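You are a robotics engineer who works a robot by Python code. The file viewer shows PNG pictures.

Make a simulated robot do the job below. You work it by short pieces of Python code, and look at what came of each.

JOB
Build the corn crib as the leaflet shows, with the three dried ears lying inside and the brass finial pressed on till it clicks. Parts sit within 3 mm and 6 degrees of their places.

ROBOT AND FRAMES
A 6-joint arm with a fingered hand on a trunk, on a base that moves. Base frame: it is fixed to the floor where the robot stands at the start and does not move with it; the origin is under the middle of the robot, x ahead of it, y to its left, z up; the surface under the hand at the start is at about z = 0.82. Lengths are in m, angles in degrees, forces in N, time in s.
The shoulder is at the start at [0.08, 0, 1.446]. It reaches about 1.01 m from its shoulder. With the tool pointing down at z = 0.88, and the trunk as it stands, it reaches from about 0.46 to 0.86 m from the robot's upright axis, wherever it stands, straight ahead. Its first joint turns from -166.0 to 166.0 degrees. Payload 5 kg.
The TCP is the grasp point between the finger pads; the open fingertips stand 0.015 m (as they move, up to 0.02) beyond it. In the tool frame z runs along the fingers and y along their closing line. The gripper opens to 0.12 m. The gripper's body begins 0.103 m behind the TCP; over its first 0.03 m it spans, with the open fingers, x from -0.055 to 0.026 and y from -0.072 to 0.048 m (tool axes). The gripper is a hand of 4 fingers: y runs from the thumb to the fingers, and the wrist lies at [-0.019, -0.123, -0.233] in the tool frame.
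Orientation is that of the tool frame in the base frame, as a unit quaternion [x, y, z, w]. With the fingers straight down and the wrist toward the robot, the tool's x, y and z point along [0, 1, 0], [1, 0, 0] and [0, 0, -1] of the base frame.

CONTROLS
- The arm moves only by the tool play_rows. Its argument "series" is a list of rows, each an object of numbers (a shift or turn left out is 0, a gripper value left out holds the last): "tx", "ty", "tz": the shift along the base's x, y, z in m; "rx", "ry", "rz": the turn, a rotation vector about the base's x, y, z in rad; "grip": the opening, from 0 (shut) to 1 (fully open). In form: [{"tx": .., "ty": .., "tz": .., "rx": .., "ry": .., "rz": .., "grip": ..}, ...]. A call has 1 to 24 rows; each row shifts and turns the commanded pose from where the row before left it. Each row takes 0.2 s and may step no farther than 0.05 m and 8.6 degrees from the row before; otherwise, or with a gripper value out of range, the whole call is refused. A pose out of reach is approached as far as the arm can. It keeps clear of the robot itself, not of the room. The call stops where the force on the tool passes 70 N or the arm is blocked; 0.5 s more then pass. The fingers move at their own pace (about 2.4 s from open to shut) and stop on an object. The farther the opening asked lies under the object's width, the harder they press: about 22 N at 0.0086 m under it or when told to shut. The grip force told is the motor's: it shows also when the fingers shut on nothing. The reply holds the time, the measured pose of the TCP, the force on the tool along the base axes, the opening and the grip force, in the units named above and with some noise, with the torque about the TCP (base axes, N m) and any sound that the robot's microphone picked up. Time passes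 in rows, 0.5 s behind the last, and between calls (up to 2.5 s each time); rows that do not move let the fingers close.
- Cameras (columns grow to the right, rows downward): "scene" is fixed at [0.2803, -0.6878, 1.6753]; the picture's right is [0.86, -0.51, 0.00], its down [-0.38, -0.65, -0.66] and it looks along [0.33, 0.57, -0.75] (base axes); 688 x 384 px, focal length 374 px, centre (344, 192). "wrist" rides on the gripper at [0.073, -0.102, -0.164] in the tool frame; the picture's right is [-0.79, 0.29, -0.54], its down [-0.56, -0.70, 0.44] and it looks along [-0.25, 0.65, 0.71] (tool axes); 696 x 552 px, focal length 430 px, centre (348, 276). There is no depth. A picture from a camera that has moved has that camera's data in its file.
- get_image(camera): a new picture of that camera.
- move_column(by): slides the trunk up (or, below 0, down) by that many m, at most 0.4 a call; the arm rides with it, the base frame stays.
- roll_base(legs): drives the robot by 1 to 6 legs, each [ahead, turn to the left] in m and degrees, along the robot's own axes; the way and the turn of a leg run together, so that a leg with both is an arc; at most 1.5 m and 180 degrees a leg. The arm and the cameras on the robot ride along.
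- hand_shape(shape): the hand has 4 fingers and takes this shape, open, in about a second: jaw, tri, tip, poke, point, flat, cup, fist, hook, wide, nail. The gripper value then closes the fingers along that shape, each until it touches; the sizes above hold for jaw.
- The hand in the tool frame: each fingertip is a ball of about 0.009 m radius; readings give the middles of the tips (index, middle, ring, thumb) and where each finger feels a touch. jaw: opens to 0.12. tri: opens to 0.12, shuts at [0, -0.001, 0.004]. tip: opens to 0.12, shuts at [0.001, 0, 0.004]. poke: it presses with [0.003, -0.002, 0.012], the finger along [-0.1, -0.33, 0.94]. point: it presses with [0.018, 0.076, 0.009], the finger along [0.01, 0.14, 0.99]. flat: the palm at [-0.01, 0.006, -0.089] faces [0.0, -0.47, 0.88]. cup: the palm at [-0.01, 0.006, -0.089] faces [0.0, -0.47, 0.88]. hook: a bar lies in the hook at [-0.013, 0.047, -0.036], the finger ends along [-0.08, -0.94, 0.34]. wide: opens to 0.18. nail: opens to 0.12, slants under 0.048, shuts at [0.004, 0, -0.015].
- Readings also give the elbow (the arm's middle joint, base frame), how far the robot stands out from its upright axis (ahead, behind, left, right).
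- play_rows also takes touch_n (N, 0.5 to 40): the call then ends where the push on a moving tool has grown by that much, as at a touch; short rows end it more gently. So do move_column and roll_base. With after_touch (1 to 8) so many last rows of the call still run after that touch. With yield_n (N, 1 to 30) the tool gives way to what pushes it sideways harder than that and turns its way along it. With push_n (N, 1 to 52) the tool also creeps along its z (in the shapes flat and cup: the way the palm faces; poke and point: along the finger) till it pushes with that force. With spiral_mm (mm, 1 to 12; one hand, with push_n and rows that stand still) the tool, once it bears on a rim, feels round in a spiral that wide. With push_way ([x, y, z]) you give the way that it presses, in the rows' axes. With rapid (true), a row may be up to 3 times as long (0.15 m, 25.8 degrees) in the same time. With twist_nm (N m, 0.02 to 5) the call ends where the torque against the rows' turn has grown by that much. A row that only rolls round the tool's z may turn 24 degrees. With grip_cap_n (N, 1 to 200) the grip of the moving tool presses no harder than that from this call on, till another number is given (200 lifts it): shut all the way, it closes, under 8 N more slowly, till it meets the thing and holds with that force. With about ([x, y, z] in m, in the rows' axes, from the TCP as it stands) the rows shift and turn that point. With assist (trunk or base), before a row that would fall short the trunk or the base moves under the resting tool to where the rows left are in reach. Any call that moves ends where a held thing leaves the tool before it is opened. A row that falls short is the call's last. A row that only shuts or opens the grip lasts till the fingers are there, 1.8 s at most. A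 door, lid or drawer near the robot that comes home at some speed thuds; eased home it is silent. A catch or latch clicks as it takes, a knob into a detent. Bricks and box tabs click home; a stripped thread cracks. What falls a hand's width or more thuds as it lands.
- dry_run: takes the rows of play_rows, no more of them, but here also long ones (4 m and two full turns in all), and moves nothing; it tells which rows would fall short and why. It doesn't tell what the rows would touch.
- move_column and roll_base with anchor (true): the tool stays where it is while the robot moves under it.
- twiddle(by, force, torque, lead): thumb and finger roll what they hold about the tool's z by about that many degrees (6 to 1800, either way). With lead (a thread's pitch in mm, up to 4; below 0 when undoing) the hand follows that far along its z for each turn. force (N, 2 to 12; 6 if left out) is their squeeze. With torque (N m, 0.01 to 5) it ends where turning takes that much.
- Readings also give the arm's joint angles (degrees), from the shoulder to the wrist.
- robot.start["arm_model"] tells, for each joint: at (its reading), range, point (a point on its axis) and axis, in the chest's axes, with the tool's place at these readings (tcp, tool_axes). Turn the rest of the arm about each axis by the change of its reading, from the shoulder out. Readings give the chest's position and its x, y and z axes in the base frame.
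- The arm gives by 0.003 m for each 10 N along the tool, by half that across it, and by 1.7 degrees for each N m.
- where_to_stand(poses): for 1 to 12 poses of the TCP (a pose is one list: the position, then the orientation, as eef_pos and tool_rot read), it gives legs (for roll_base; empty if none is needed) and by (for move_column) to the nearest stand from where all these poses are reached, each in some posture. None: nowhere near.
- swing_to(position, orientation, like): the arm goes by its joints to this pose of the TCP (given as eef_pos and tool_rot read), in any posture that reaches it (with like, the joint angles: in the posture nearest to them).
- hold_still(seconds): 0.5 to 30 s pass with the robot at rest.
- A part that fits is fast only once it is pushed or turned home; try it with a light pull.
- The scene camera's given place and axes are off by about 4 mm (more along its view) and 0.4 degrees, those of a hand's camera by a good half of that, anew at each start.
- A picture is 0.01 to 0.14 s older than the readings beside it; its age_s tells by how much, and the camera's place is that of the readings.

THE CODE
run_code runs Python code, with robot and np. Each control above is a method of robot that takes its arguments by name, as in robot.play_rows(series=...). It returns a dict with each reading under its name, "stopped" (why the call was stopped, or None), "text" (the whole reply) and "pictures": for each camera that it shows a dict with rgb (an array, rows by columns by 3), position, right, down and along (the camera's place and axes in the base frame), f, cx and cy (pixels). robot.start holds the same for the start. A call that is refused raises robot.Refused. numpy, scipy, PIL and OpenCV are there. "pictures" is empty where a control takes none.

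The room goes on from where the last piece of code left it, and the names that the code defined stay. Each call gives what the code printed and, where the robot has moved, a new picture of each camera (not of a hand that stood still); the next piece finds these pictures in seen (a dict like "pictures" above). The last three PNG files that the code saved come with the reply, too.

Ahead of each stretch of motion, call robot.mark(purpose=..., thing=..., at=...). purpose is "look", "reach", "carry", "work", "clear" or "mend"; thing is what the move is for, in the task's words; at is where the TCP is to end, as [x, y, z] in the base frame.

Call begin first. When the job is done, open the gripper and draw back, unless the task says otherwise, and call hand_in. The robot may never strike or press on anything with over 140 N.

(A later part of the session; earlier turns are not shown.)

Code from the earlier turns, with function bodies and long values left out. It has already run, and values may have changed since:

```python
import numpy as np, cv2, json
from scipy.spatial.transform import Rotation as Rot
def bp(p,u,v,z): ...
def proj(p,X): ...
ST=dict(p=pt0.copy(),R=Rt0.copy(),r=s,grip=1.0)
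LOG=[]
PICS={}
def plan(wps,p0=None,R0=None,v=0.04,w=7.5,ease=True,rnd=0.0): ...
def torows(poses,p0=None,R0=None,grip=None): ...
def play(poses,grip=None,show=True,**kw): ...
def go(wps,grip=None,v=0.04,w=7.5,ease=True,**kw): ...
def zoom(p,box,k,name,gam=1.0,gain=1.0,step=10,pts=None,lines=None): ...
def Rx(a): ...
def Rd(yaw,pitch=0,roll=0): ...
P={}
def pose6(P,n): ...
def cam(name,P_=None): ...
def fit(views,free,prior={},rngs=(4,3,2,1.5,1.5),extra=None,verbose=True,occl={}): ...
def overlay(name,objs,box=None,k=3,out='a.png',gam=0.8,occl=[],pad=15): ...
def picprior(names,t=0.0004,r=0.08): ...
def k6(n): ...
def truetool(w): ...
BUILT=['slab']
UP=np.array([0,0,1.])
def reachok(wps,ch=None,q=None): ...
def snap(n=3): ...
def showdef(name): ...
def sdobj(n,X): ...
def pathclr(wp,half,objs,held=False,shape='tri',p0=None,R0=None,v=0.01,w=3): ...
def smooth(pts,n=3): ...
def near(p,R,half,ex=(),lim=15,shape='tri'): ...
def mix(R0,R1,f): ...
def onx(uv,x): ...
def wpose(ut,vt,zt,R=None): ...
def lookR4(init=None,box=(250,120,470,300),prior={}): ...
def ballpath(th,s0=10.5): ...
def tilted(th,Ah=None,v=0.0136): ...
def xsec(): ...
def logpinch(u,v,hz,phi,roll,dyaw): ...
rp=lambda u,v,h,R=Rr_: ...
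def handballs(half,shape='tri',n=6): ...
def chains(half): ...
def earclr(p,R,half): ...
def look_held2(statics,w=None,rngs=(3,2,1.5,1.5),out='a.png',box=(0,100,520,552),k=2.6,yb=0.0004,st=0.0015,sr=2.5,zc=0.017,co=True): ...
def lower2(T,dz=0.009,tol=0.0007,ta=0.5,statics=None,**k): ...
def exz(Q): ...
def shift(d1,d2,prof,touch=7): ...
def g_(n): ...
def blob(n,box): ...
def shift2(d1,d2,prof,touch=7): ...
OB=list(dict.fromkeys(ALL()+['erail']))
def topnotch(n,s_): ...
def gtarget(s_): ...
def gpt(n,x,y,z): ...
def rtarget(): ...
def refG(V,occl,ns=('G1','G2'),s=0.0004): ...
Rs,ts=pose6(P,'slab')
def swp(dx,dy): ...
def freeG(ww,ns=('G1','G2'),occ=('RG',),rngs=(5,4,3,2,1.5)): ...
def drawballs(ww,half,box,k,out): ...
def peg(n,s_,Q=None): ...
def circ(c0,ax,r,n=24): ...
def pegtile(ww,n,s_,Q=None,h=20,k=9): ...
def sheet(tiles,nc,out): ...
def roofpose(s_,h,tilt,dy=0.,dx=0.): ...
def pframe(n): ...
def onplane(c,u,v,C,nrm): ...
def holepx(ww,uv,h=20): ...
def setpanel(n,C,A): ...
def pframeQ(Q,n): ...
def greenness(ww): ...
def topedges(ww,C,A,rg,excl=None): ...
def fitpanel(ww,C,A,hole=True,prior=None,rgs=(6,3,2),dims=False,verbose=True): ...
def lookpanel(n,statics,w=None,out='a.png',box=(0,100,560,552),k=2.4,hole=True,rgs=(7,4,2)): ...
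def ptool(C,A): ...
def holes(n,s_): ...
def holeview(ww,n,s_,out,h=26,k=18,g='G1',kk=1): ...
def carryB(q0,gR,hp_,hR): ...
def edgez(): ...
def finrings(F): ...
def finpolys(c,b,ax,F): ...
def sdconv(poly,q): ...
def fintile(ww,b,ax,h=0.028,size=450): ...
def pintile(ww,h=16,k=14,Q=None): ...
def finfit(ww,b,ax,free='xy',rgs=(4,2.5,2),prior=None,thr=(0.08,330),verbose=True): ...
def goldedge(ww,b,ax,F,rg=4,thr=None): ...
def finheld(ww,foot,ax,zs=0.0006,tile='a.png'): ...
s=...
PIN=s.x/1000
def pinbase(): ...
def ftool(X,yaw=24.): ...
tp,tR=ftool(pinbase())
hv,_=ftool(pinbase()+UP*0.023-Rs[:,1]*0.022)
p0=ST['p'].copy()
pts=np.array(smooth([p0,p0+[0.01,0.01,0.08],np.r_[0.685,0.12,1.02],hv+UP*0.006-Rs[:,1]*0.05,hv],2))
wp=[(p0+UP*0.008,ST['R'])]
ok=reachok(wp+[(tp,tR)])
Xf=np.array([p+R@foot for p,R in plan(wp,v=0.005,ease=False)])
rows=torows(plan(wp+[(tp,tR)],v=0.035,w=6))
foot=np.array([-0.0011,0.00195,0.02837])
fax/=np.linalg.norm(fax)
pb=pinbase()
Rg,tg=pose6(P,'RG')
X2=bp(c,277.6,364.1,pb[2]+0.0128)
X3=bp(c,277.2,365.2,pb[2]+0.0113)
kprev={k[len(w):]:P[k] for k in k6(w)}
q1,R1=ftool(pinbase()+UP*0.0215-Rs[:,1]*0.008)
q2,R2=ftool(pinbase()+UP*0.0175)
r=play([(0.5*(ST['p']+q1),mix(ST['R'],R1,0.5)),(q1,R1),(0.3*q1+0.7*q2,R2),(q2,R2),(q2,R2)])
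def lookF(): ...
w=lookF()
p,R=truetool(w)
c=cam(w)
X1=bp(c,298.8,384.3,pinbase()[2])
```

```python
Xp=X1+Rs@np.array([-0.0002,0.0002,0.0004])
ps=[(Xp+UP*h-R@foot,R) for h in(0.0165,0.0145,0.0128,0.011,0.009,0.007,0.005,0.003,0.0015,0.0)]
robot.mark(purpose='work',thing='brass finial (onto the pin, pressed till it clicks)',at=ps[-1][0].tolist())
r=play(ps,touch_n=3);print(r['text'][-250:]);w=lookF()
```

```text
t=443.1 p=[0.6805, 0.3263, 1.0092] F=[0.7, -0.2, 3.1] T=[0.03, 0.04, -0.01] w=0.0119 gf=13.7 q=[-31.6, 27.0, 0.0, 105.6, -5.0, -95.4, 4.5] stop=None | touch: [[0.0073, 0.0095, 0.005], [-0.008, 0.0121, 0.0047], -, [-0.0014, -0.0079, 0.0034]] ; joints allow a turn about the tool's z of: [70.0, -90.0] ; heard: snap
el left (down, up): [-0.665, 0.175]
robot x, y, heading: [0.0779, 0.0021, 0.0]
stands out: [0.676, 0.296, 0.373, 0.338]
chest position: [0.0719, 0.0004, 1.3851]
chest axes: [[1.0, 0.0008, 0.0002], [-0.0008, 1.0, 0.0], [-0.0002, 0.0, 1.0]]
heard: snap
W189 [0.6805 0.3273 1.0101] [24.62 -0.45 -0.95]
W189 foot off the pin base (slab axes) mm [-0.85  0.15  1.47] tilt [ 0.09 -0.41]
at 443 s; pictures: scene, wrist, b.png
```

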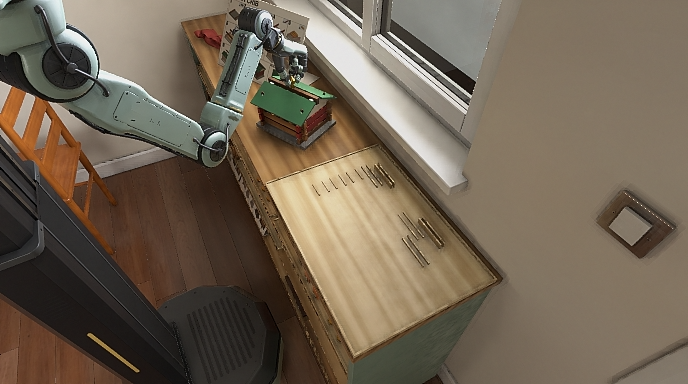

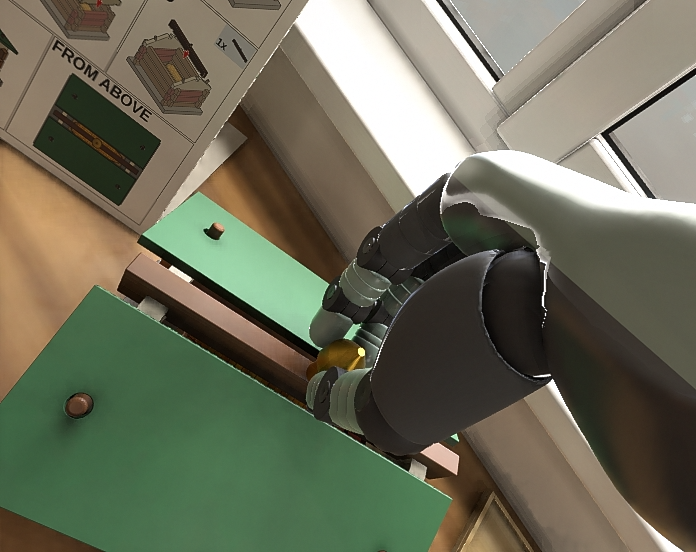

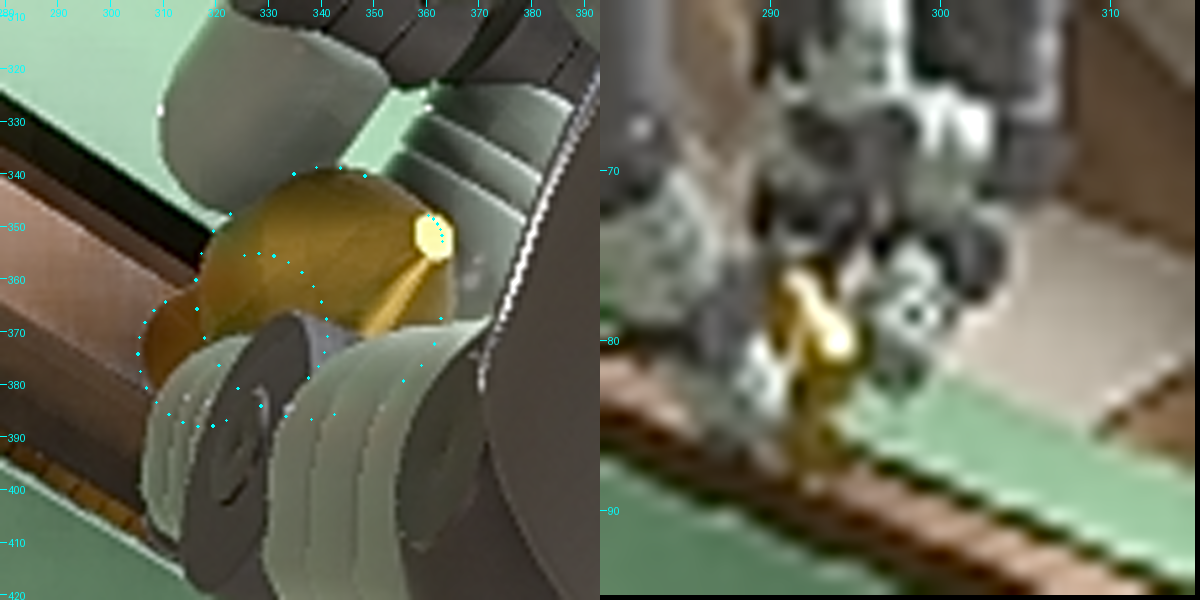

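```python
for f in ['lookF','play','go','plan','flow','release','reachok','pathclr','near']:
    try:
        showdef(f)
    except Exception as e:
        print(f,'ERR',e)
print(ST)
```

```text
# lookF code303 def lookF():
    w=snap();P.update({w+k:v for k,v in kprev.items()});fit({w:['G1','G2','RG','P1','P2']},k6(w),{w+k:(v,0.001 if '.t' in k else 0.15) for k,v in kprev.items()},rngs=(4,3,2,1.5),verbose=False)
    p,R=truetool(w);ST['p'],ST['R']=p,R;print(w,'foot off the pin base (slab axes) mm',((p+R@foot-pinbase())@Rs*1000).round(2),'tilt',np.degrees((R@fax)@Rs)[:2].round(2))
    sheet([fintile(w,p+R@foot,R@fax,size=600),zoom(PICS['S'+w[1:]],(280,60,315,95),17,None,gam=0.7)],2,'b.png');return w

# play code4 def play(poses,grip=None,show=True,**kw):
    rows=torows(poses,grip=grip);r=None
    n=len(rows);nc=int(np.ceil(n/24));sz=int(np.ceil(n/nc))
    for i in range(0,n,sz):
        r=robot.play_rows(series=rows[i:i+sz],**kw);upd(r,show)
        if r['stopped']:
            ST['p'],ST['R']=meas(r);return r
        ST['p'],ST['R']=poses[min(i+sz,n)-1]
    return r

# go code4 def go(wps,grip=None,v=0.04,w=7.5,ease=True,**kw):
    return play(plan(wps,v=v,w=w,ease=ease),grip=grip,**kw)

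# plan code4 def plan(wps,p0=None,R0=None,v=0.04,w=7.5,ease=True,rnd=0.0):
    """wps: list of (p,R or None). returns list of (p,R) poses, one per row"""
    p0=ST['p'] if p0 is None else p0;R0=ST['R'] if R0 is None else R0
    P=[np.array(p0,float)];Rs=[R0]
    for p,R in wps:
        P.append(np.array(p,float));Rs.append(Rs[-1] if R is None else R)
    L=[max(np.linalg.norm(P[i+1]-P[i])/v,np.degrees(Rot.from_matrix(Rs[i+1]@Rs[i].T).magnitude())/w,1e-6) for i in range(len(wps))]
    cum=np.r_[0,np.cumsum(L)];T=cum[-1]
    if ease and T>1.5:
        n=int(np.ceil(T+1.0-1e-6));wt=np.ones(n);wt[0]=wt[-1]=0.5
    else:
        n=max(1,int(np.ceil(T-1e-6)));wt=np.ones(n)
    ss=np.cumsum(wt)/wt.sum()*T
    sl=Slerp(cum,Rot.from_matrix(Rs));P=np.array(P)
    return [(np.array([np.interp(x,cum,P[:,k]) for k in range(3)]),sl(min(x,T)).as_matrix()) for x in ss]

# flow code122 def flow(pts,R0,R1,f0=0.0,f1=1.0,n=2):
    ps=np.array(smooth(pts,n));s_=np.r_[0,np.cumsum(np.linalg.norm(np.diff(ps,axis=0),axis=1))];s_/=s_[-1]
    sl=Slerp([0,1],Rot.from_matrix([R0,R1]));return [(p,sl(float(np.clip((x-f0)/(f1-f0),0,1))).as_matrix()) for p,x in zip(ps[1:],s_[1:])]

# release code34 def release(g=0.2,up=0.035,thing='brown log',pre=None):
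    robot.mark(purpose='clear',thing=thing,at=(ST['p']+UP*up).tolist())
    pre=pre or [];p,R=pre[-1] if pre else (ST['p'].copy(),ST['R'].copy())
    ps=pre+[(p,R)]*2+plan([(p+UP*up,None)],p0=p,R0=R,v=0.02)
    r=play(ps,grip=[None]*len(pre)+[g]+[None]*(len(ps)-len(pre)-1))
    if HELD['n'] not in BUILT: BUILT.append(HELD['n'])
    return r

# reachok code24 def reachok(wps,ch=None,q=None):
    q=curq() if q is None else q;c_,Rc=chest();ch=c_ if ch is None else ch;Q=[];E=[]
    for p,R in wps:
        q,e=ik(np.array(p),R,q,ch,Rc);Q.append(q);E.append(e)
    Q=np.array(Q);print('ik err',round(max(E),4),'qmin',Q.min(0).round(0),'qmax',Q.max(0).round(0),'end',Q[-1].round(0));return max(E)<0.002

# pathclr code108 def pathclr(wp,half,objs,held=False,shape='tri',p0=None,R0=None,v=0.01,w=3):
    ps=plan(wp,p0=p0,R0=R0,v=v,w=w,ease=False);B=handballs(half,shape);o={}
    X=np.concatenate([B[:,:3]@R.T+p for p,R in ps]);r=np.tile(B[:,3],len(ps))
    for n in objs:
        d=(sdobj(n,X)-r).reshape(len(ps),-1).min(1);o[n]=(round(1000*float(d.min()),1),round(int(d.argmin())/max(1,len(ps)-1),2))
    print('hand',{k:v for k,v in o.items() if v[0]<25})
    if held:
        Q=objpts(HELD['n'])@HELD['R'].T+HELD['t'];X=np.concatenate([Q@R.T+p for p,R in ps]);o2={}
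        for n in objs:
            if n==HELD['n']: continue
            d=sdobj(n,X).reshape(len(ps),-1).min(1);o2[n]=(round(1000*float(d.min()),1),round(int(d.argmin())/max(1,len(ps)-1),2))
        print('held',{k:v for k,v in o2.items() if v[0]<25})
    return o

# near code142 def near(p,R,half,ex=(),lim=15,shape='tri'):
    o=clr(p,R,half,[n for n in OB if n not in ex],shape=shape,each=True);return {k:v for k,v in o.items() if v<lim}

{'p': array([0.6805, 0.3267, 1.0104]), 'R': array([[-0.4096,  0.9122,  0.0141],
       [ 0.9123,  0.4096, -0.0011],
       [-0.0068,  0.0124, -0.9999]]), 'r': {'stopped': None, 'text': "t: 443.1\neef_pos: [0.6805, 0.3263, 1.0092]\ntool_rot: [0.54, 0.842, -0.002, 0.01]\ncontact_force: [0.7, -0.2, 3.1]\nwrist_torque: [0.03, 0.04, -0.01]\ngripper_width: 0.0119\ngripper_force: 13.7\nshape: tri\nfingertips: [[0.0116, 0.0129, 0.0051], [-0.0121, 0.0159, 0.0046], [-0.0328, -0.0054, -0.0775], [0.0002, -0.0151, 0.0032]]\ntouch: [[0.0073, 0.0095, 0.005], [-0.008, 0.0121, 0.0047], -, [-0.0014, -0.0079, 0.0034]]\njoint angles: [-31.6, 27.0, 0.0, 105.6, -5.0, -95.4, 4.5]\nelbow: [0.3375, 0.1147, 1.0421]\njoints allow a turn about the tool's z of: [70.0, -90.0]\ntrunk travel left (down, up): [-0.665, 0.175]\nrobot x, y, heading: [0.0779, 0.0021, 0.0]\nstands out: [0.676, 0.296, 0.373, 0.338]\nchest position: [0.0719, 0.0004, 1.3851]\nchest axes: [[1.0, 0.0008, 0.0002], [-0.0008, 1.0, 0.0], [-0.0002, 0.0, 1.0]]\nheard: snap", 't': 443.1, 'eef_pos': [0.6805, 0.3263, 1.0092], 'tool_rot': [0.54, 0.842, -0.002, 0.01], 'contact_force': [0.7, -0.2, 3.1], 'wrist_torque': [0.03, 0.04, -0.01], 'gripper_width': 0.0119, 'gripper_force': 13.7, 'shape': 'tri', 'fingertips': [[0.0116, 0.0129, 0.0051], [-0.0121, 0.0159, 0.0046], [-0.0328, -0.0054, -0.0775], [0.0002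, -0.0151, 0.0032]], 'touch': [[0.0073, 0.0095, 0.005], [-0.008, 0.0121, 0.0047], None, [-0.0014, -0.0079, 0.0034]], 'joint angles': [-31.6, 27.0, 0.0, 105.6, -5.0, -95.4, 4.5], 'elbow': [0.3375, 0.1147, 1.0421], "joints allow a turn about the tool's z of": [70.0, -90.0], 'trunk travel left (down, up)': [-0.665, 0.175], 'robot x, y, heading': [0.0779, 0.0021, 0.0], 'stands out': [0.676, 0.296, 0.373, 0.338], 'chest position': [0.0719, 0.0004, 1.3851], 'chest axes': [[1.0, 0.0008, 0.0002], [-0.0008, 1.0, 0.0], [-0.0002, 0.0, 1.0]], 'heard': 'snap', 'pictures': {}}, 'grip': 1.0}
at 443 s; pictures: none, as the robot has not moved
```

```python
for f in ['snap','upd','torows','fintile','pinbase','truetool','meas']:
    try: showdef(f)
    except Exception as e: print(f,'ERR',e)
w=lookF()
print(ST['p'],foot,fax)
```

```text
# snap code48 def snap(n=3):
    w=_snap(n,False);fixmask(w);sname='S'+w[1:];pic('scene',sname,3);PICS[sname]['tips']=ST['r']['fingertips'];return w

# upd code4 def upd(r,show=True):
    ST['r']=r;LOG.append({k:v for k,v in r.items() if k!='pictures'})
    if show: print(brief(r))
    return r

# torows code4 def torows(poses,p0=None,R0=None,grip=None):
    p=ST['p'] if p0 is None else p0;R=ST['R'] if R0 is None else R0
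    rows=[]
    for i,(a,b) in enumerate(poses):
        d=a-p;rv=Rot.from_matrix(b@R.T).as_rotvec()
        row=dict(tx=float(d[0]),ty=float(d[1]),tz=float(d[2]),rx=float(rv[0]),ry=float(rv[1]),rz=float(rv[2]))
        if grip is not None:
            gi=grip[i] if hasattr(grip,'__len__') else grip
            if gi is not None: row['grip']=float(gi)
        rows.append(row);p,R=a,b
    return rows

# fintile code296 def fintile(ww,b,ax,h=0.028,size=450):
    c=cam(ww);m=b+ax*0.02;u,v=proj(c,m[None])[0];hh=int(h*430/((m-c['position'])@c['along']));box=(int(u)-hh,int(v)-hh,int(u)+hh,int(v)+hh);k=size/(2*hh);I=zoom(PICS[ww],box,k,None,gam=0.7,step=10);D=ImageDraw.Draw(I)
    for poly in finpolys(c,b,ax,FN):
        for u,v in poly[::2]: a_,b_=(u-max(0,box[0]))*k,(v-max(0,box[1]))*k;D.ellipse([a_-1.2,b_-1.2,a_+1.2,b_+1.2],fill=(0,255,255))
    return I

# pinbase code302 def pinbase(): R,t=pose6(P,'RG');return t+R@np.r_[PIN[:2],P['rh']]

# truetool code23 def truetool(w):
    c=cam(w);t=toolcam();C=np.stack([c['right'],c['down'],c['along']],1);Ct=np.stack([t['right'],t['down'],t['along']],1)
    R=C@Ct.T;return c['position']-R@t['position'],R

# meas code4 def meas(r=None):
    r=r or ST['r'];return np.array(r['eef_pos']),Rot.from_quat(r['tool_rot']).as_matrix()

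W190 [0.6805 0.3273 1.0101] [24.62 -0.45 -0.95]
W190 foot off the pin base (slab axes) mm [-0.85  0.15  1.48] tilt [ 0.09 -0.41]
[0.6805 0.3267 1.0104] [-0.0011  0.0019  0.0284] [-0.014   0.014  -0.9998]
at 443 s; pictures: b.png
```

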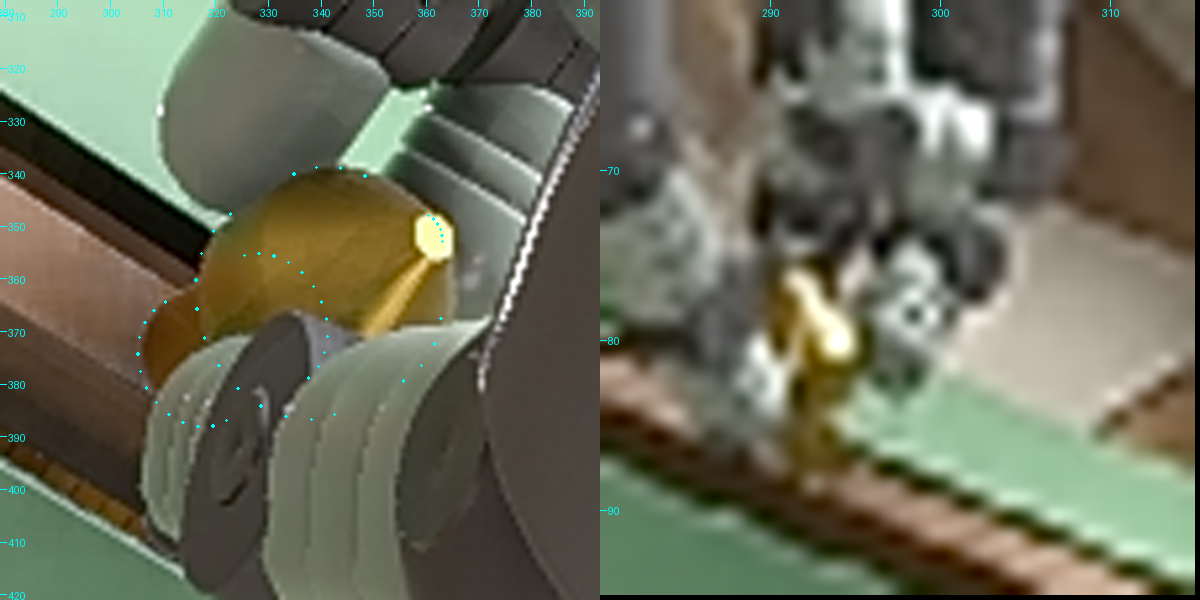

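```python
print(BUILT)
for n in BUILT:
    try:
        R,t=pose6(P,n); print(n,((t-ts)@Rs*1000).round(1),np.degrees(Rot.from_matrix(Rs.T@R).as_rotvec()).round(1))
    except Exception as e: print(n,'ERR',e)
print({k:round(v,5) for k,v in P.items() if '.' not in k})
print('PIN',PIN, ((pinbase()-ts)@Rs*1000).round(2))
p,R=truetool(w);print('foot',((p+R@foot-ts)@Rs*1000).round(2))
for l in LOG[-6:]: print(l['t'],l['eef_pos'],l['contact_force'],l.get('heard'),l['stopped'])
from PIL import Image
Image.fromarray(PICS[w]['rgb'].astype(np.uint8)).resize((1392,1104),Image.LANCZOS).save('a.png')
```

```text
['slab', 'B4', 'B5', 'R1', 'R2', 'B3', 'B2', 'R3', 'R4', 'B1', 'B6', 'G1', 'G2', 'RG', 'P1', 'P2']
slab [0. 0. 0.] [0. 0. 0.]
B4 [68.2 -0.3 10.2] [-0.3 -0.3 89.9]
B5 [-67.9   0.1   9.9] [ 0.   0.  89.9]
R1 [-0.  84.8 23.7] [ 0.4 -0.  -0.2]
R2 [ -0.  -85.1  23.6] [ -0.   -1.1 179.9]
B3 [67.6 -0.7 37.4] [ -0.2   0.2 -90.1]
B2 [-68.3   0.1  37.2] [  0.2  -0.2 -90.1]
R3 [-0.5 84.9 51.3] [ 0.3 -0.  -0.3]
R4 [ -0.5 -85.5  50.9] [ -0.   -0.9 179.8]
B1 [-68.9  -0.2  64.9] [ -0.7   0.7 -90.1]
B6 [67.3 -1.1 65. ] [ -0.6   0.6 -90.1]
G1 [-0.1 83.8 78.6] [ -0.   -0.4 179.8]
G2 [ -0.2 -86.5  78.9] [  -0.     0.6 -180. ]
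RG [ -0.9  -1.4 118.9] [ 0.   0.  89.7]
P1 [-97.4  -1.4  91.7] [-48.3  47.9 -80. ]
P2 [ 15.6  -0.9 134.8] [-89.   89.4 -54.1]
{'tray': 0.82833, 'cB': 0.08502, 'cR': 0.06804, 'ov': 0.01986, 'h': 0.02137, 'nw': 0.01345, 'nd': 0.00393, 'w': 0.01178, 'sW': 0.18241, 'sL': 0.22221, 'sT': 0.01428, 'sh': 0.01804, 'pL': 0.2198, 'pH': 0.0912, 'pT': 0.0058, 'gL': 0.1761, 'gE': 0.01358, 'gang': 28.0, 'gw': 0.01174, 'gnw': 0.0134, 'gnz': 0.04391, 'rh': 0.02337, 'rL': 0.2094, 'fL': 0.15569, 'fp': 0.03799, 'fw': 0.00791, 'fh': 0.01544, 'fb': 0.00588, 'fc': 0.0579, 'fcw': 0.01564, 'fcL': 0.1219, 'sx0': -0.00015, 'sy0': 0.00032, 'scB': 0.08489, 'sw': 0.01149, 'snw': 0.01337, 'snd': 0.00398, 'scR': 0.06794, 'sov': 0.01944, 'gzt': 0.05378, 'eL': 0.12094, 'ez': 0.0171, 'er0': 0.00876, 'er1': 0.01131, 'er2': 0.01721, 'er3': 0.01728, 'er4': 0.01731, 'er5': 0.01771, 'er6': 0.01286, 'er7': 0.00818}
PIN [-0.0009 -0.0002  0.0128] [ -0.69  -2.39 142.29]
foot [ -1.54  -2.24 143.76]
433.3 [0.6158, -0.0865, 0.8584] [0.2, 0.0, 0.5] None None
434.8 [0.6174, -0.0865, 0.8562] [-1.5, 1.1, 1.0] None None
435.5 [0.6173, -0.0865, 0.8563] [-0.9, 0.0, -0.1] None None
439.8 [0.689, 0.3099, 1.0327] [0.0, -0.9, -0.7] None None
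440.8 [0.6832, 0.3265, 1.0252] [0.5, -0.3, -1.3] None None
443.1 [0.6805, 0.3263, 1.0092] [0.7, -0.2, 3.1] snap None
at 443 s; pictures: a.png
```

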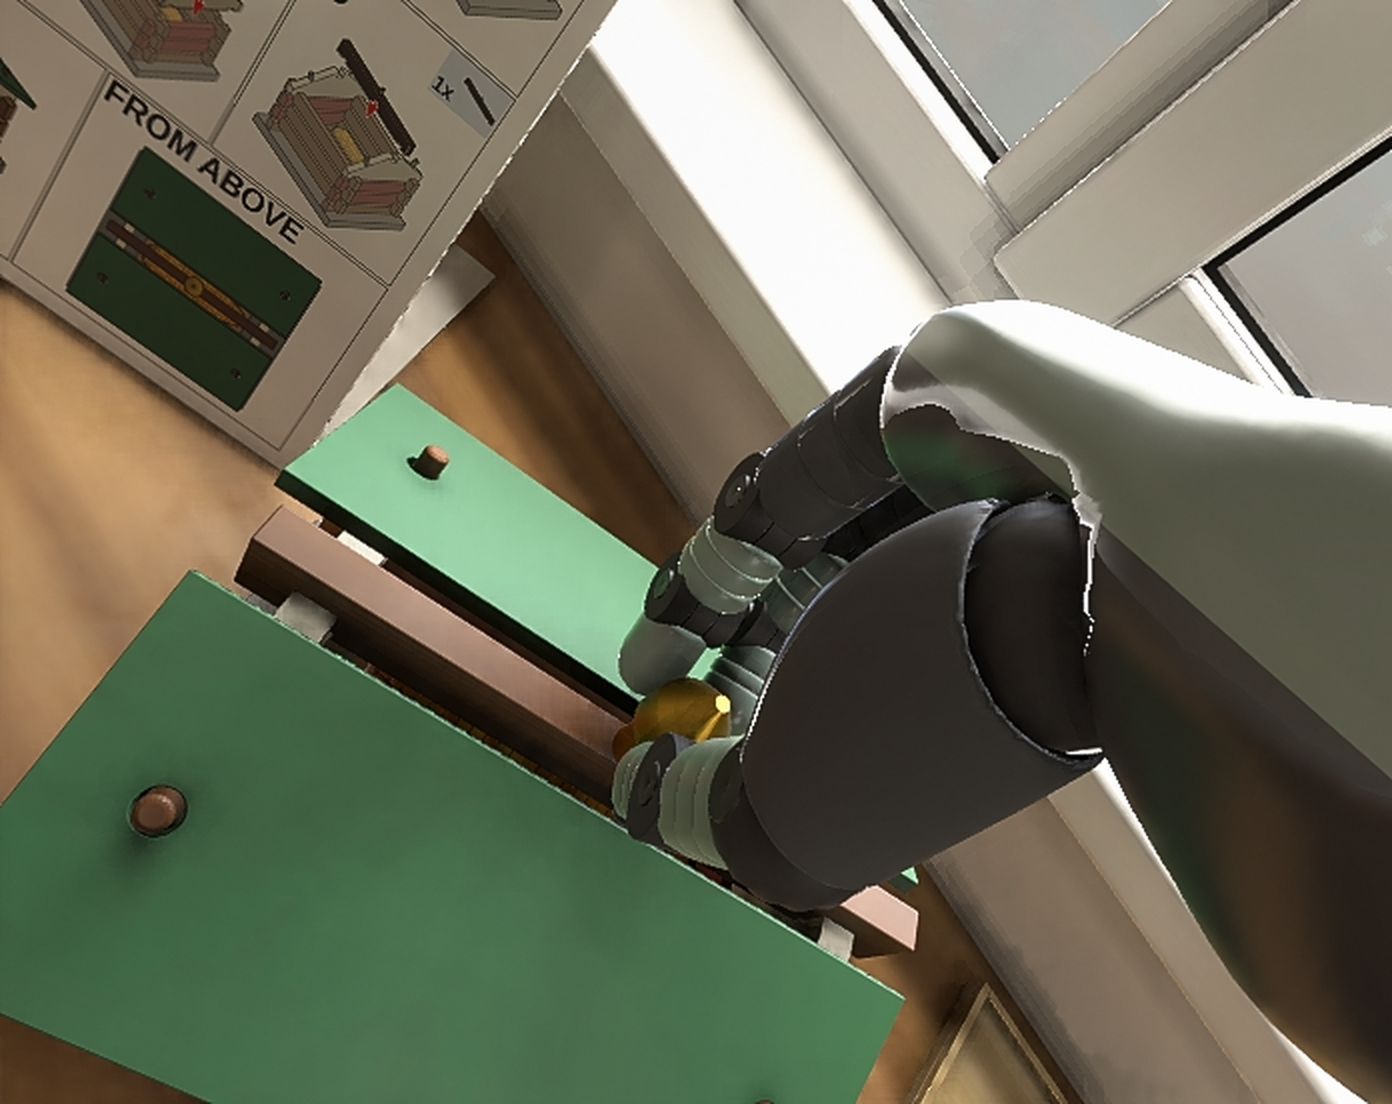

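```python
p0=ST['p'].copy();R0=ST['R'].copy()
robot.mark(purpose='work',thing='brass finial',at=(p0-UP*0.0018).tolist())
r=play([(p0-UP*0.0006*i,R0) for i in (1,2,3)]+[(p0-UP*0.0018,R0)]*3,touch_n=9)
print(r['text'])
w=lookF()
```

```text
t=444.5 p=[0.6794, 0.3266, 1.0092] F=[-0.3, -0.3, 5.0] T=[0.01, 0.03, 0.03] w=0.0119 gf=13.7 q=[-31.6, 27.0, 0.0, 105.5, -5.0, -95.3, 4.5] stop=None | mean force: [-0.12, 0.23, 4.29] ; touch: [[0.0072, 0.0094, 0.005], [-0.008, 0.0111, 0.0054], -, [-0.0007, -0.0085, 0.0046]] ; joints allow a turn about the tool's z of: [70.0, -90.0]
t: 444.5
eef_pos: [0.6794, 0.3266, 1.0092]
tool_rot: [0.54, 0.842, -0.002, 0.009]
contact_force: [-0.3, -0.3, 5.0]
mean force: [-0.12, 0.23, 4.29]
wrist_torque: [0.01, 0.03, 0.03]
gripper_width: 0.0119
gripper_force: 13.7
shape: tri
fingertips: [[0.0116, 0.0129, 0.0051], [-0.0121, 0.0159, 0.0046], [-0.0328, -0.0054, -0.0775], [0.0002, -0.0151, 0.0032]]
touch: [[0.0072, 0.0094, 0.005], [-0.008, 0.0111, 0.0054], -, [-0.0007, -0.0085, 0.0046]]
joint angles: [-31.6, 27.0, 0.0, 105.5, -5.0, -95.3, 4.5]
elbow: [0.3375, 0.1147, 1.0421]
joints allow a turn about the tool's z of: [70.0, -90.0]
trunk travel left (down, up): [-0.665, 0.175]
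robot x, y, heading: [0.0779, 0.0021, 0.0]
stands out: [0.676, 0.296, 0.373, 0.338]
chest position: [0.0716, 0.0003, 1.3851]
chest axes: [[1.0, 0.0008, 0.0004], [-0.0008, 1.0, 0.0001], [-0.0004, -0.0001, 1.0]]
W191 [0.6802 0.3272 1.0096] [24.58 -0.47 -1.  ]
W191 foot off the pin base (slab axes) mm [-0.67  0.39  0.62] tilt [ 0.05 -0.37]
at 445 s; pictures: scene, wrist, b.png
```

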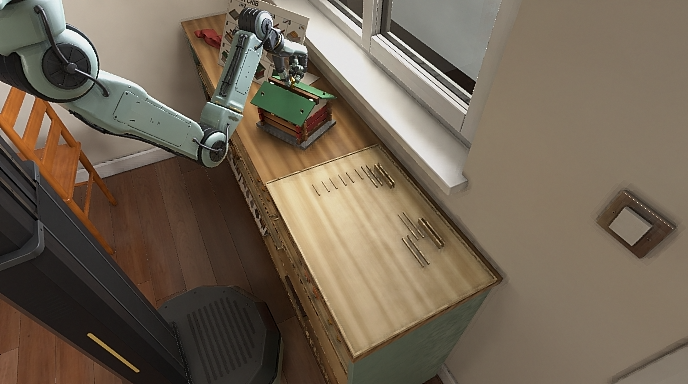

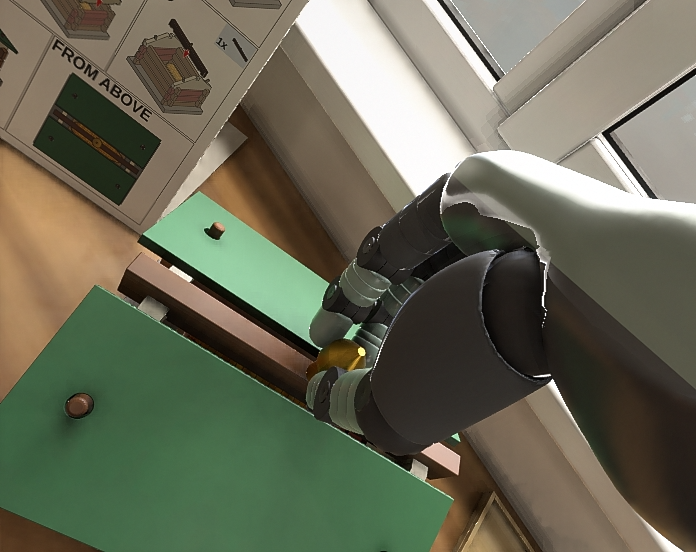

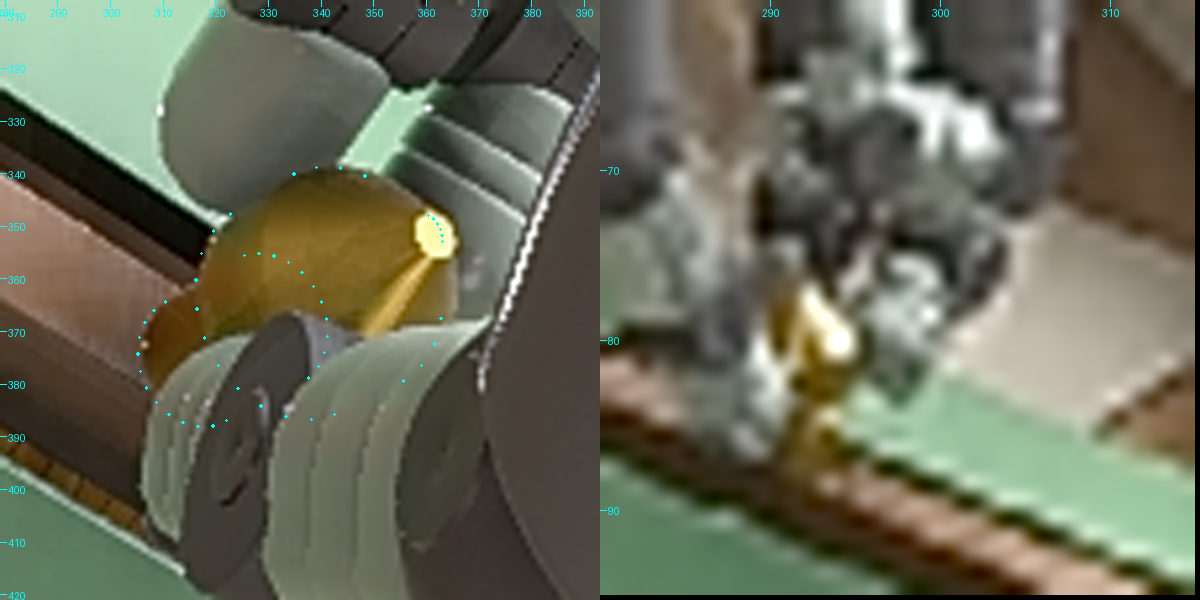

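```python
import cv2
def shift(a,b,box):
    A=PICS[a]['rgb'].astype(np.float32).mean(2);B=PICS[b]['rgb'].astype(np.float32).mean(2)
    x0,y0,x1,y1=box;M=np.eye(2,3,dtype=np.float32);M[0,2]=x0;M[1,2]=y0
    cc,M=cv2.findTransformECC(A[y0:y1,x0:x1],B,M,cv2.MOTION_TRANSLATION,(3,200,1e-6),None,3)
    return np.round([M[0,2]-x0,M[1,2]-y0,cc],2)
boxes={'finial tip':(350,340,368,362),'finial body':(320,338,345,364),'finial foot':(302,358,318,376),'ridge left end':(112,248,160,296),'ridge right end':(432,448,466,482),'near peg':(60,388,100,422),'far peg':(200,218,232,244),'leaflet':(30,60,170,200),'thumb':(312,365,370,420),'G1 top':(136,294,172,322)}
for k,b in boxes.items(): print(k,shift('W190','W191',b))
c=cam('W191');X=pinbase()
for nm,d in (('x',Rs[:,0]),('y',Rs[:,1]),('z',UP)):
    print(nm,(proj(c,(X+d*0.001)[None])-proj(c,X[None])).round(2), (proj(c,(X+Rs[:,1]*0.1+d*0.001)[None])-proj(c,(X+Rs[:,1]*0.1)[None])).round(2),(proj(c,(X-Rs[:,1]*0.1+d*0.001)[None])-proj(c,(X-Rs[:,1]*0.1)[None])).round(2))
```

```text
finial tip [ 0.17 -0.26  0.99]
finial body [0.04 0.14 0.98]
finial foot [ 0.21 -0.2   0.98]
ridge left end [ 0.45 -0.28  1.  ]
ridge right end [1.26 0.18 1.  ]
near peg [0.17 0.18 0.99]
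far peg [ 0.59 -0.35  1.  ]
leaflet [ 0.07 -0.45  1.  ]
thumb [ 0.01 -0.02  1.  ]
G1 top [ 0.78 -0.11  0.99]
x [[ 0.63 -1.6 ]] [[ 1.27 -1.45]] [[ 0.21 -1.67]]
y [[-1.53 -0.96]] [[-1.94 -1.22]] [[-1.23 -0.78]]
z [[ 0.95 -0.54]] [[ 0.47 -0.99]] [[ 1.24 -0.24]]
at 445 s; pictures: none, as the robot has not moved
```

```python
p0=ST['p'].copy();R0=ST['R'].copy()
robot.mark(purpose='work',thing='brass finial',at=(p0-UP*0.002).tolist())
r=play([(p0-UP*0.0005*i,R0) for i in (1,2,3,4)]+[(p0-UP*0.002,R0)]*4,touch_n=9)
print(r.get('heard'))
wp_=w;w=lookF()
for k,b in boxes.items(): print(k,shift(wp_,w,b))
```

```text
t=446.3 p=[0.6796, 0.3267, 1.0089] F=[-0.6, 0.6, 7.6] T=[0.01, 0.07, -0.02] w=0.012 gf=13.6 q=[-31.6, 26.9, 0.0, 105.4, -5.0, -95.1, 4.5] stop=None | mean force: [-0.63, -0.06, 7.67] ; touch: [[0.0074, 0.009, 0.0048], [-0.0082, 0.0112, 0.0035], -, [-0.001, -0.0088, 0.0037]] ; joints allow a turn about the tool's z of: [70.0, -90.0]
None
W192 [0.6804 0.3272 1.0093] [24.58 -0.58 -0.98]
W192 foot off the pin base (slab axes) mm [-0.45  0.42  0.36] tilt [-0.08 -0.37]
finial tip [ 0.32 -0.11  1.  ]
finial body [-0.16  0.17  0.99]
finial foot [-0.47  0.15  0.96]
ridge left end [-0.15  0.12  1.  ]
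ridge right end [0.33 0.21 1.  ]
near peg [-0.33  0.39  0.98]
far peg [-0.11  0.26  1.  ]
leaflet [-0.46  0.37  1.  ]
thumb [-0.02  0.06  1.  ]
G1 top [-0.11  0.15  1.  ]
at 446 s; pictures: scene, wrist, b.png
```

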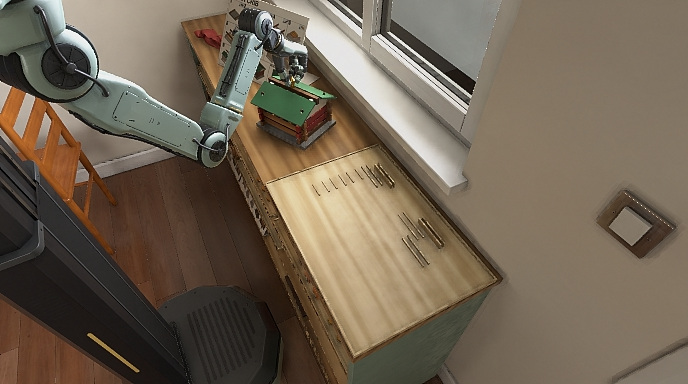

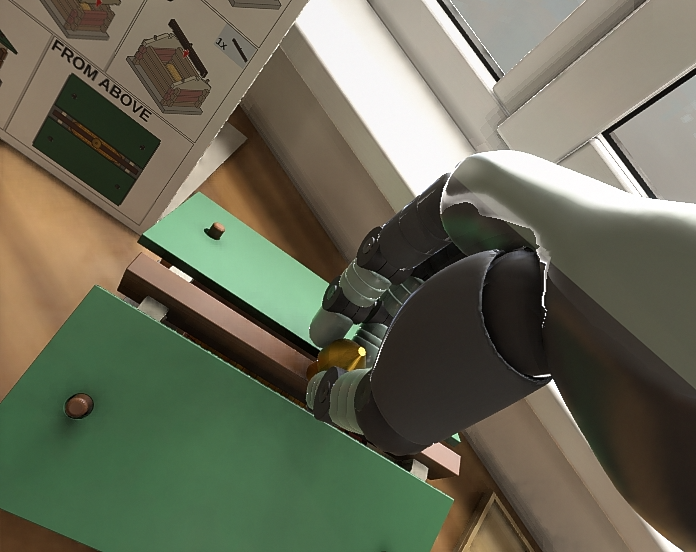

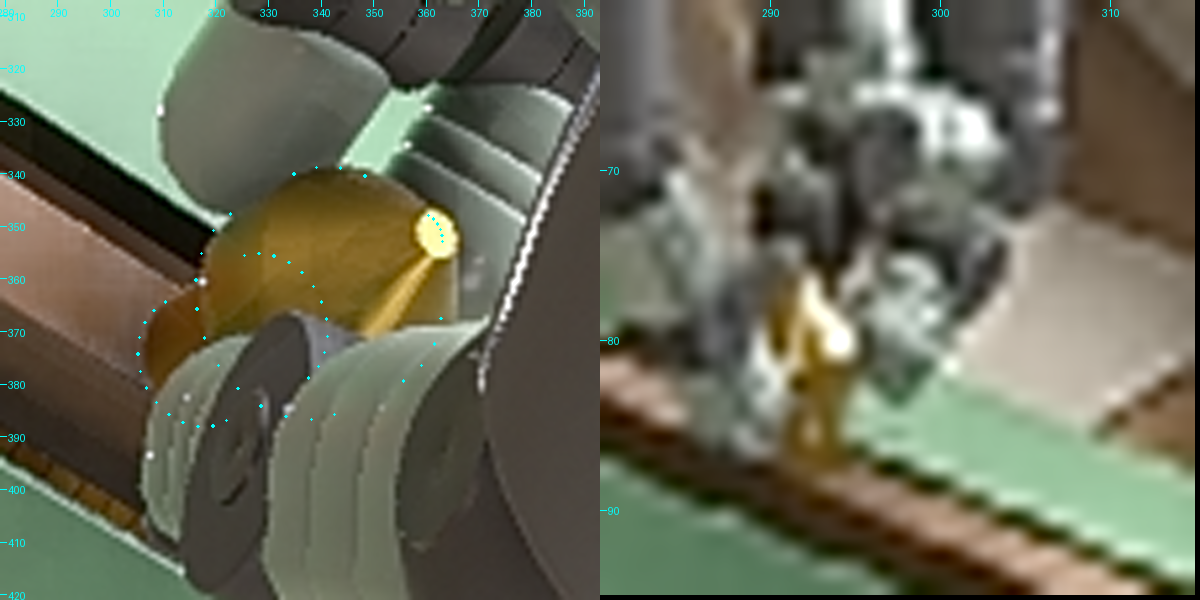

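```python
p0=ST['p'].copy();R0=ST['R'].copy()
robot.mark(purpose='work',thing='brass finial',at=(p0+UP*0.0015).tolist())
r=play([(p0+UP*d,R0) for d in (0.0015,0.003,0.004,0.005)]+[(p0+UP*0.005,R0)]*4)
print(r.get('heard'))
wp_=w;w=lookF()
for k,b in boxes.items(): print(k,shift(wp_,w,b))
for n in ['G1','G2','RG','P1','P2']:
    R,t=pose6(P,n); print(n,((t-ts)@Rs*1000).round(1),np.degrees(Rot.from_matrix(Rs.T@R).as_rotvec()).round(1))
```

```text
t=448.0 p=[0.6794, 0.3267, 1.0094] F=[0.2, 1.0, 1.5] T=[0.02, 0.0, 0.0] w=0.0119 gf=13.7 q=[-31.6, 27.0, 0.0, 105.5, -5.0, -95.5, 4.5] stop=None | mean force: [0.12, 0.16, 0.7] ; touch: [[0.0069, 0.0093, 0.0056], [-0.009, 0.0104, 0.005], -, [-0.0011, -0.0081, 0.0039]] ; joints allow a turn about the tool's z of: [70.0, -90.0]
None
W193 [0.6802 0.3273 1.0099] [24.57 -0.36 -1.01]
W193 foot off the pin base (slab axes) mm [-0.71  0.43  0.85] tilt [ 0.15 -0.35]
finial tip [-0.56  0.49  0.99]
finial body [-0.3   0.09  0.97]
finial foot [-0.2  -0.03  0.95]
ridge left end [0.19 0.13 1.  ]
ridge right end [-0.53 -0.22  1.  ]
near peg [ 0.4  -0.34  0.99]
far peg [ 0.18 -0.13  1.  ]
leaflet [ 0.59 -0.46  1.  ]
thumb [-0.07 -0.06  1.  ]
G1 top [0.11 0.05 1.  ]
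G1 [-0.1 83.8 78.6] [ -0.   -0.4 179.8]
G2 [ -0.2 -86.5  78.9] [  -0.     0.6 -180. ]
RG [ -0.9  -1.4 118.9] [ 0.   0.  89.7]
P1 [-97.4  -1.4  91.7] [-48.3  47.9 -80. ]
P2 [ 15.6  -0.9 134.8] [-89.   89.4 -54.1]
at 448 s; pictures: scene, wrist, b.png
```

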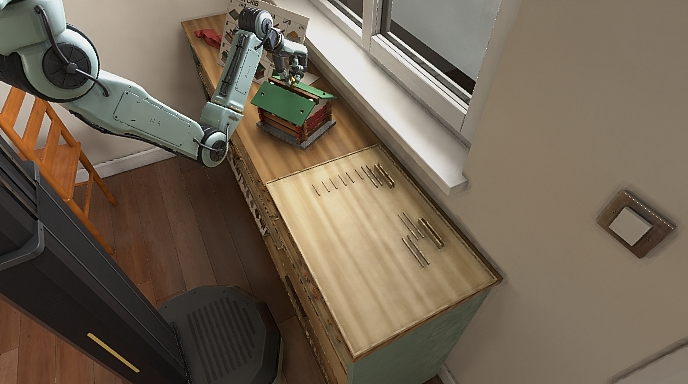

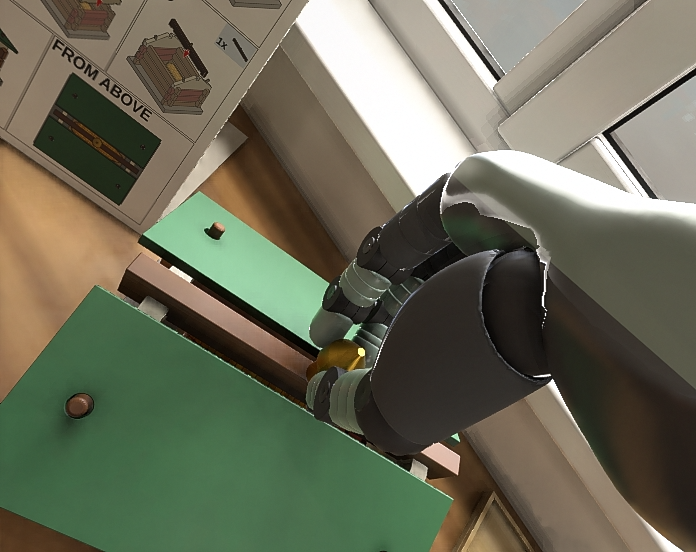

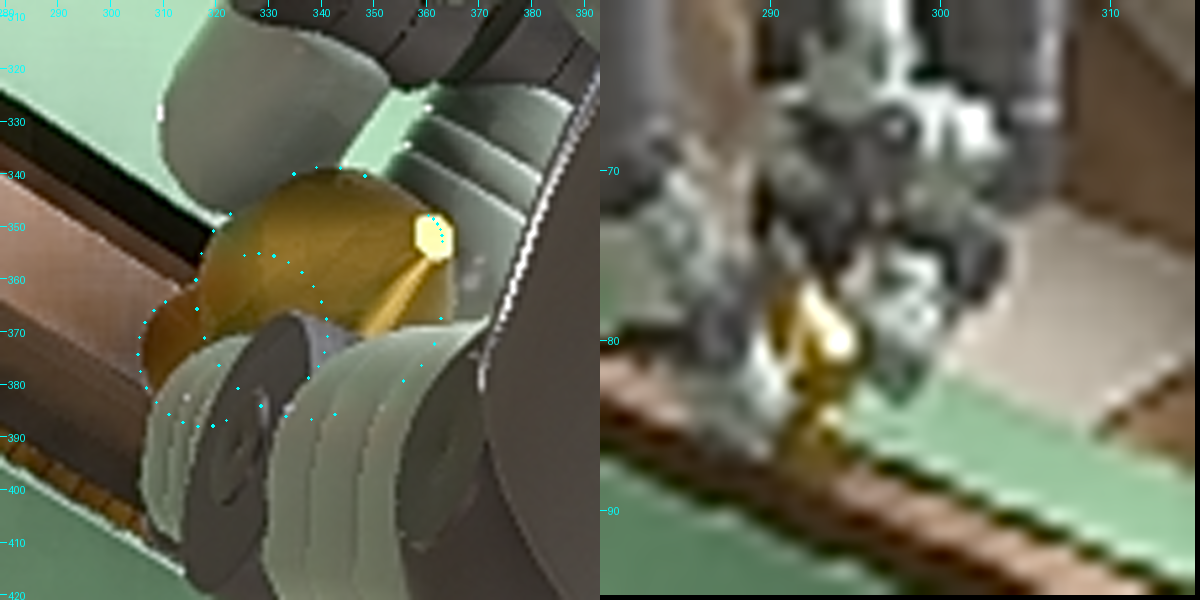

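```python
p0=ST['p'].copy();R0=ST['R'].copy();dy=Rs[:,1]*0.0005
robot.mark(purpose='work',thing='brass finial',at=(p0+UP*0.002).tolist())
r=play([(p0+UP*d+dy*d/0.0025,R0) for d in (0.001,0.002,0.0025)]+[(p0+UP*0.0025+dy,R0)]*4)
print(r.get('heard'))
wp_=w
w=snap();P.update({w+k:v for k,v in kprev.items()});fit({w:['G1','G2','P1','P2']},k6(w),{w+k:(v,0.001 if '.t' in k else 0.15) for k,v in kprev.items()},rngs=(4,3,2,1.5),verbose=False)
p,R=truetool(w);ST['p'],ST['R']=p,R;print(w,'foot off the pin base (slab axes) mm',((p+R@foot-pinbase())@Rs*1000).round(2))
for k,b in boxes.items(): print(k,shift(wp_,w,b))
```

```text
t=449.5 p=[0.6819, 0.3273, 1.0126] F=[-1.4, 0.9, -1.1] T=[0.0, 0.04, -0.01] w=0.0123 gf=14.0 q=[-31.8, 27.3, 0.0, 105.6, -5.4, -95.6, 4.3] stop=None | mean force: [-0.48, 0.45, -0.88] ; touch: [[0.0074, 0.0089, 0.0045], [-0.0079, 0.0113, 0.0041], -, [-0.0008, -0.0087, 0.0037]] ; joints allow a turn about the tool's z of: [70.0, -90.0]
None
W194 [0.6818 0.3278 1.0127] [24.58 -0.63 -1.36]
W194 foot off the pin base (slab axes) mm [0.41 0.46 3.6 ]
finial tip [-0.31  0.15  0.99]
finial body [-0.13  0.23  0.98]
finial foot [-1.21  0.36  0.88]
ridge left end [-0.92  0.96  0.92]
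ridge right end [-0.46  0.8   1.  ]
near peg [-2.51  2.46  0.98]
far peg [-2.35  2.55  1.  ]
leaflet [-2.82  1.5   1.  ]
thumb [-0.62 -0.13  0.98]
G1 top [-1.93  2.37  0.95]
at 450 s; pictures: scene, wrist
```

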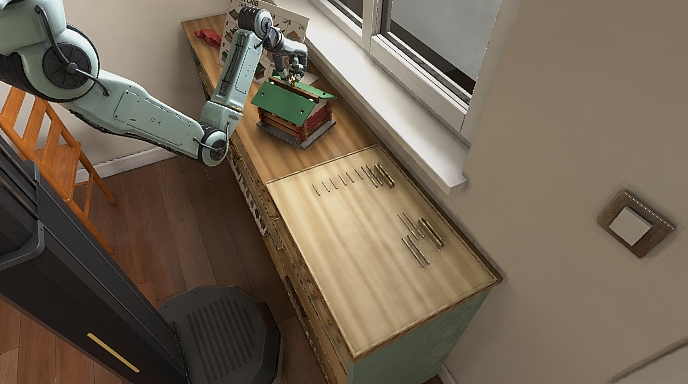

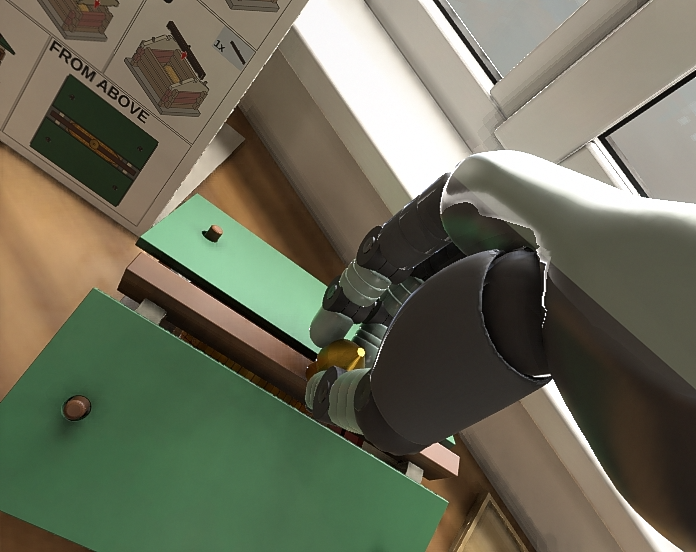

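```python
p0=ST['p'].copy();R0=ST['R'].copy();dy=Rs[:,1]*0.0008
robot.mark(purpose='work',thing='brass finial',at=(p0-UP*0.003+dy).tolist())
r=play([(p0-UP*d+dy*min(1,d/0.002),R0) for d in (0.001,0.002,0.003,0.004,0.005)]+[(p0-UP*0.005+dy,R0)]*3,touch_n=6)
print(r.get('heard'))
wp_=w
w=snap();P.update({w+k:v for k,v in kprev.items()});fit({w:['G1','G2','P1','P2']},k6(w),{w+k:(v,0.001 if '.t' in k else 0.15) for k,v in kprev.items()},rngs=(4,3,2,1.5),verbose=False)
p,R=truetool(w);ST['p'],ST['R']=p,R;print(w,'foot off the pin base (slab axes) mm',((p+R@foot-pinbase())@Rs*1000).round(2),'foot in slab',((p+R@foot-ts)@Rs*1000).round(2))
for k,b in boxes.items(): print(k,shift('W193',w,b))
```

```text
t=451.4 p=[0.682, 0.3264, 1.0089] F=[0.0, -1.1, 2.6] T=[-0.01, 0.01, -0.01] w=0.0123 gf=13.5 q=[-31.9, 26.9, 0.0, 105.4, -5.6, -95.0, 4.5] stop=None | mean force: [0.17, -0.23, 3.38] ; touch: [[0.0076, 0.0093, 0.0054], [-0.0083, 0.0109, 0.0042], -, [-0.0005, -0.0082, 0.0042]] ; joints allow a turn about the tool's z of: [70.0, -90.0]
None
W195 [0.682  0.3279 1.0091] [24.56 -0.7  -1.31]
W195 foot off the pin base (slab axes) mm [0.2  1.25 0.82] foot in slab [ -0.49  -1.14 143.11]
finial tip [0.31 0.19 0.99]
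finial body [-0.06  0.31  0.98]
finial foot [-0.54 -0.07  0.96]
ridge left end [-0.23 -0.83  0.98]
ridge right end [-0.85  0.63  1.  ]
near peg [0.47 1.61 0.96]
far peg [0.5 0.9 1. ]
leaflet [-1.16  0.43  0.99]
thumb [-0.46 -0.08  0.99]
G1 top [1.33 0.26 0.98]
at 451 s; pictures: scene, wrist
```

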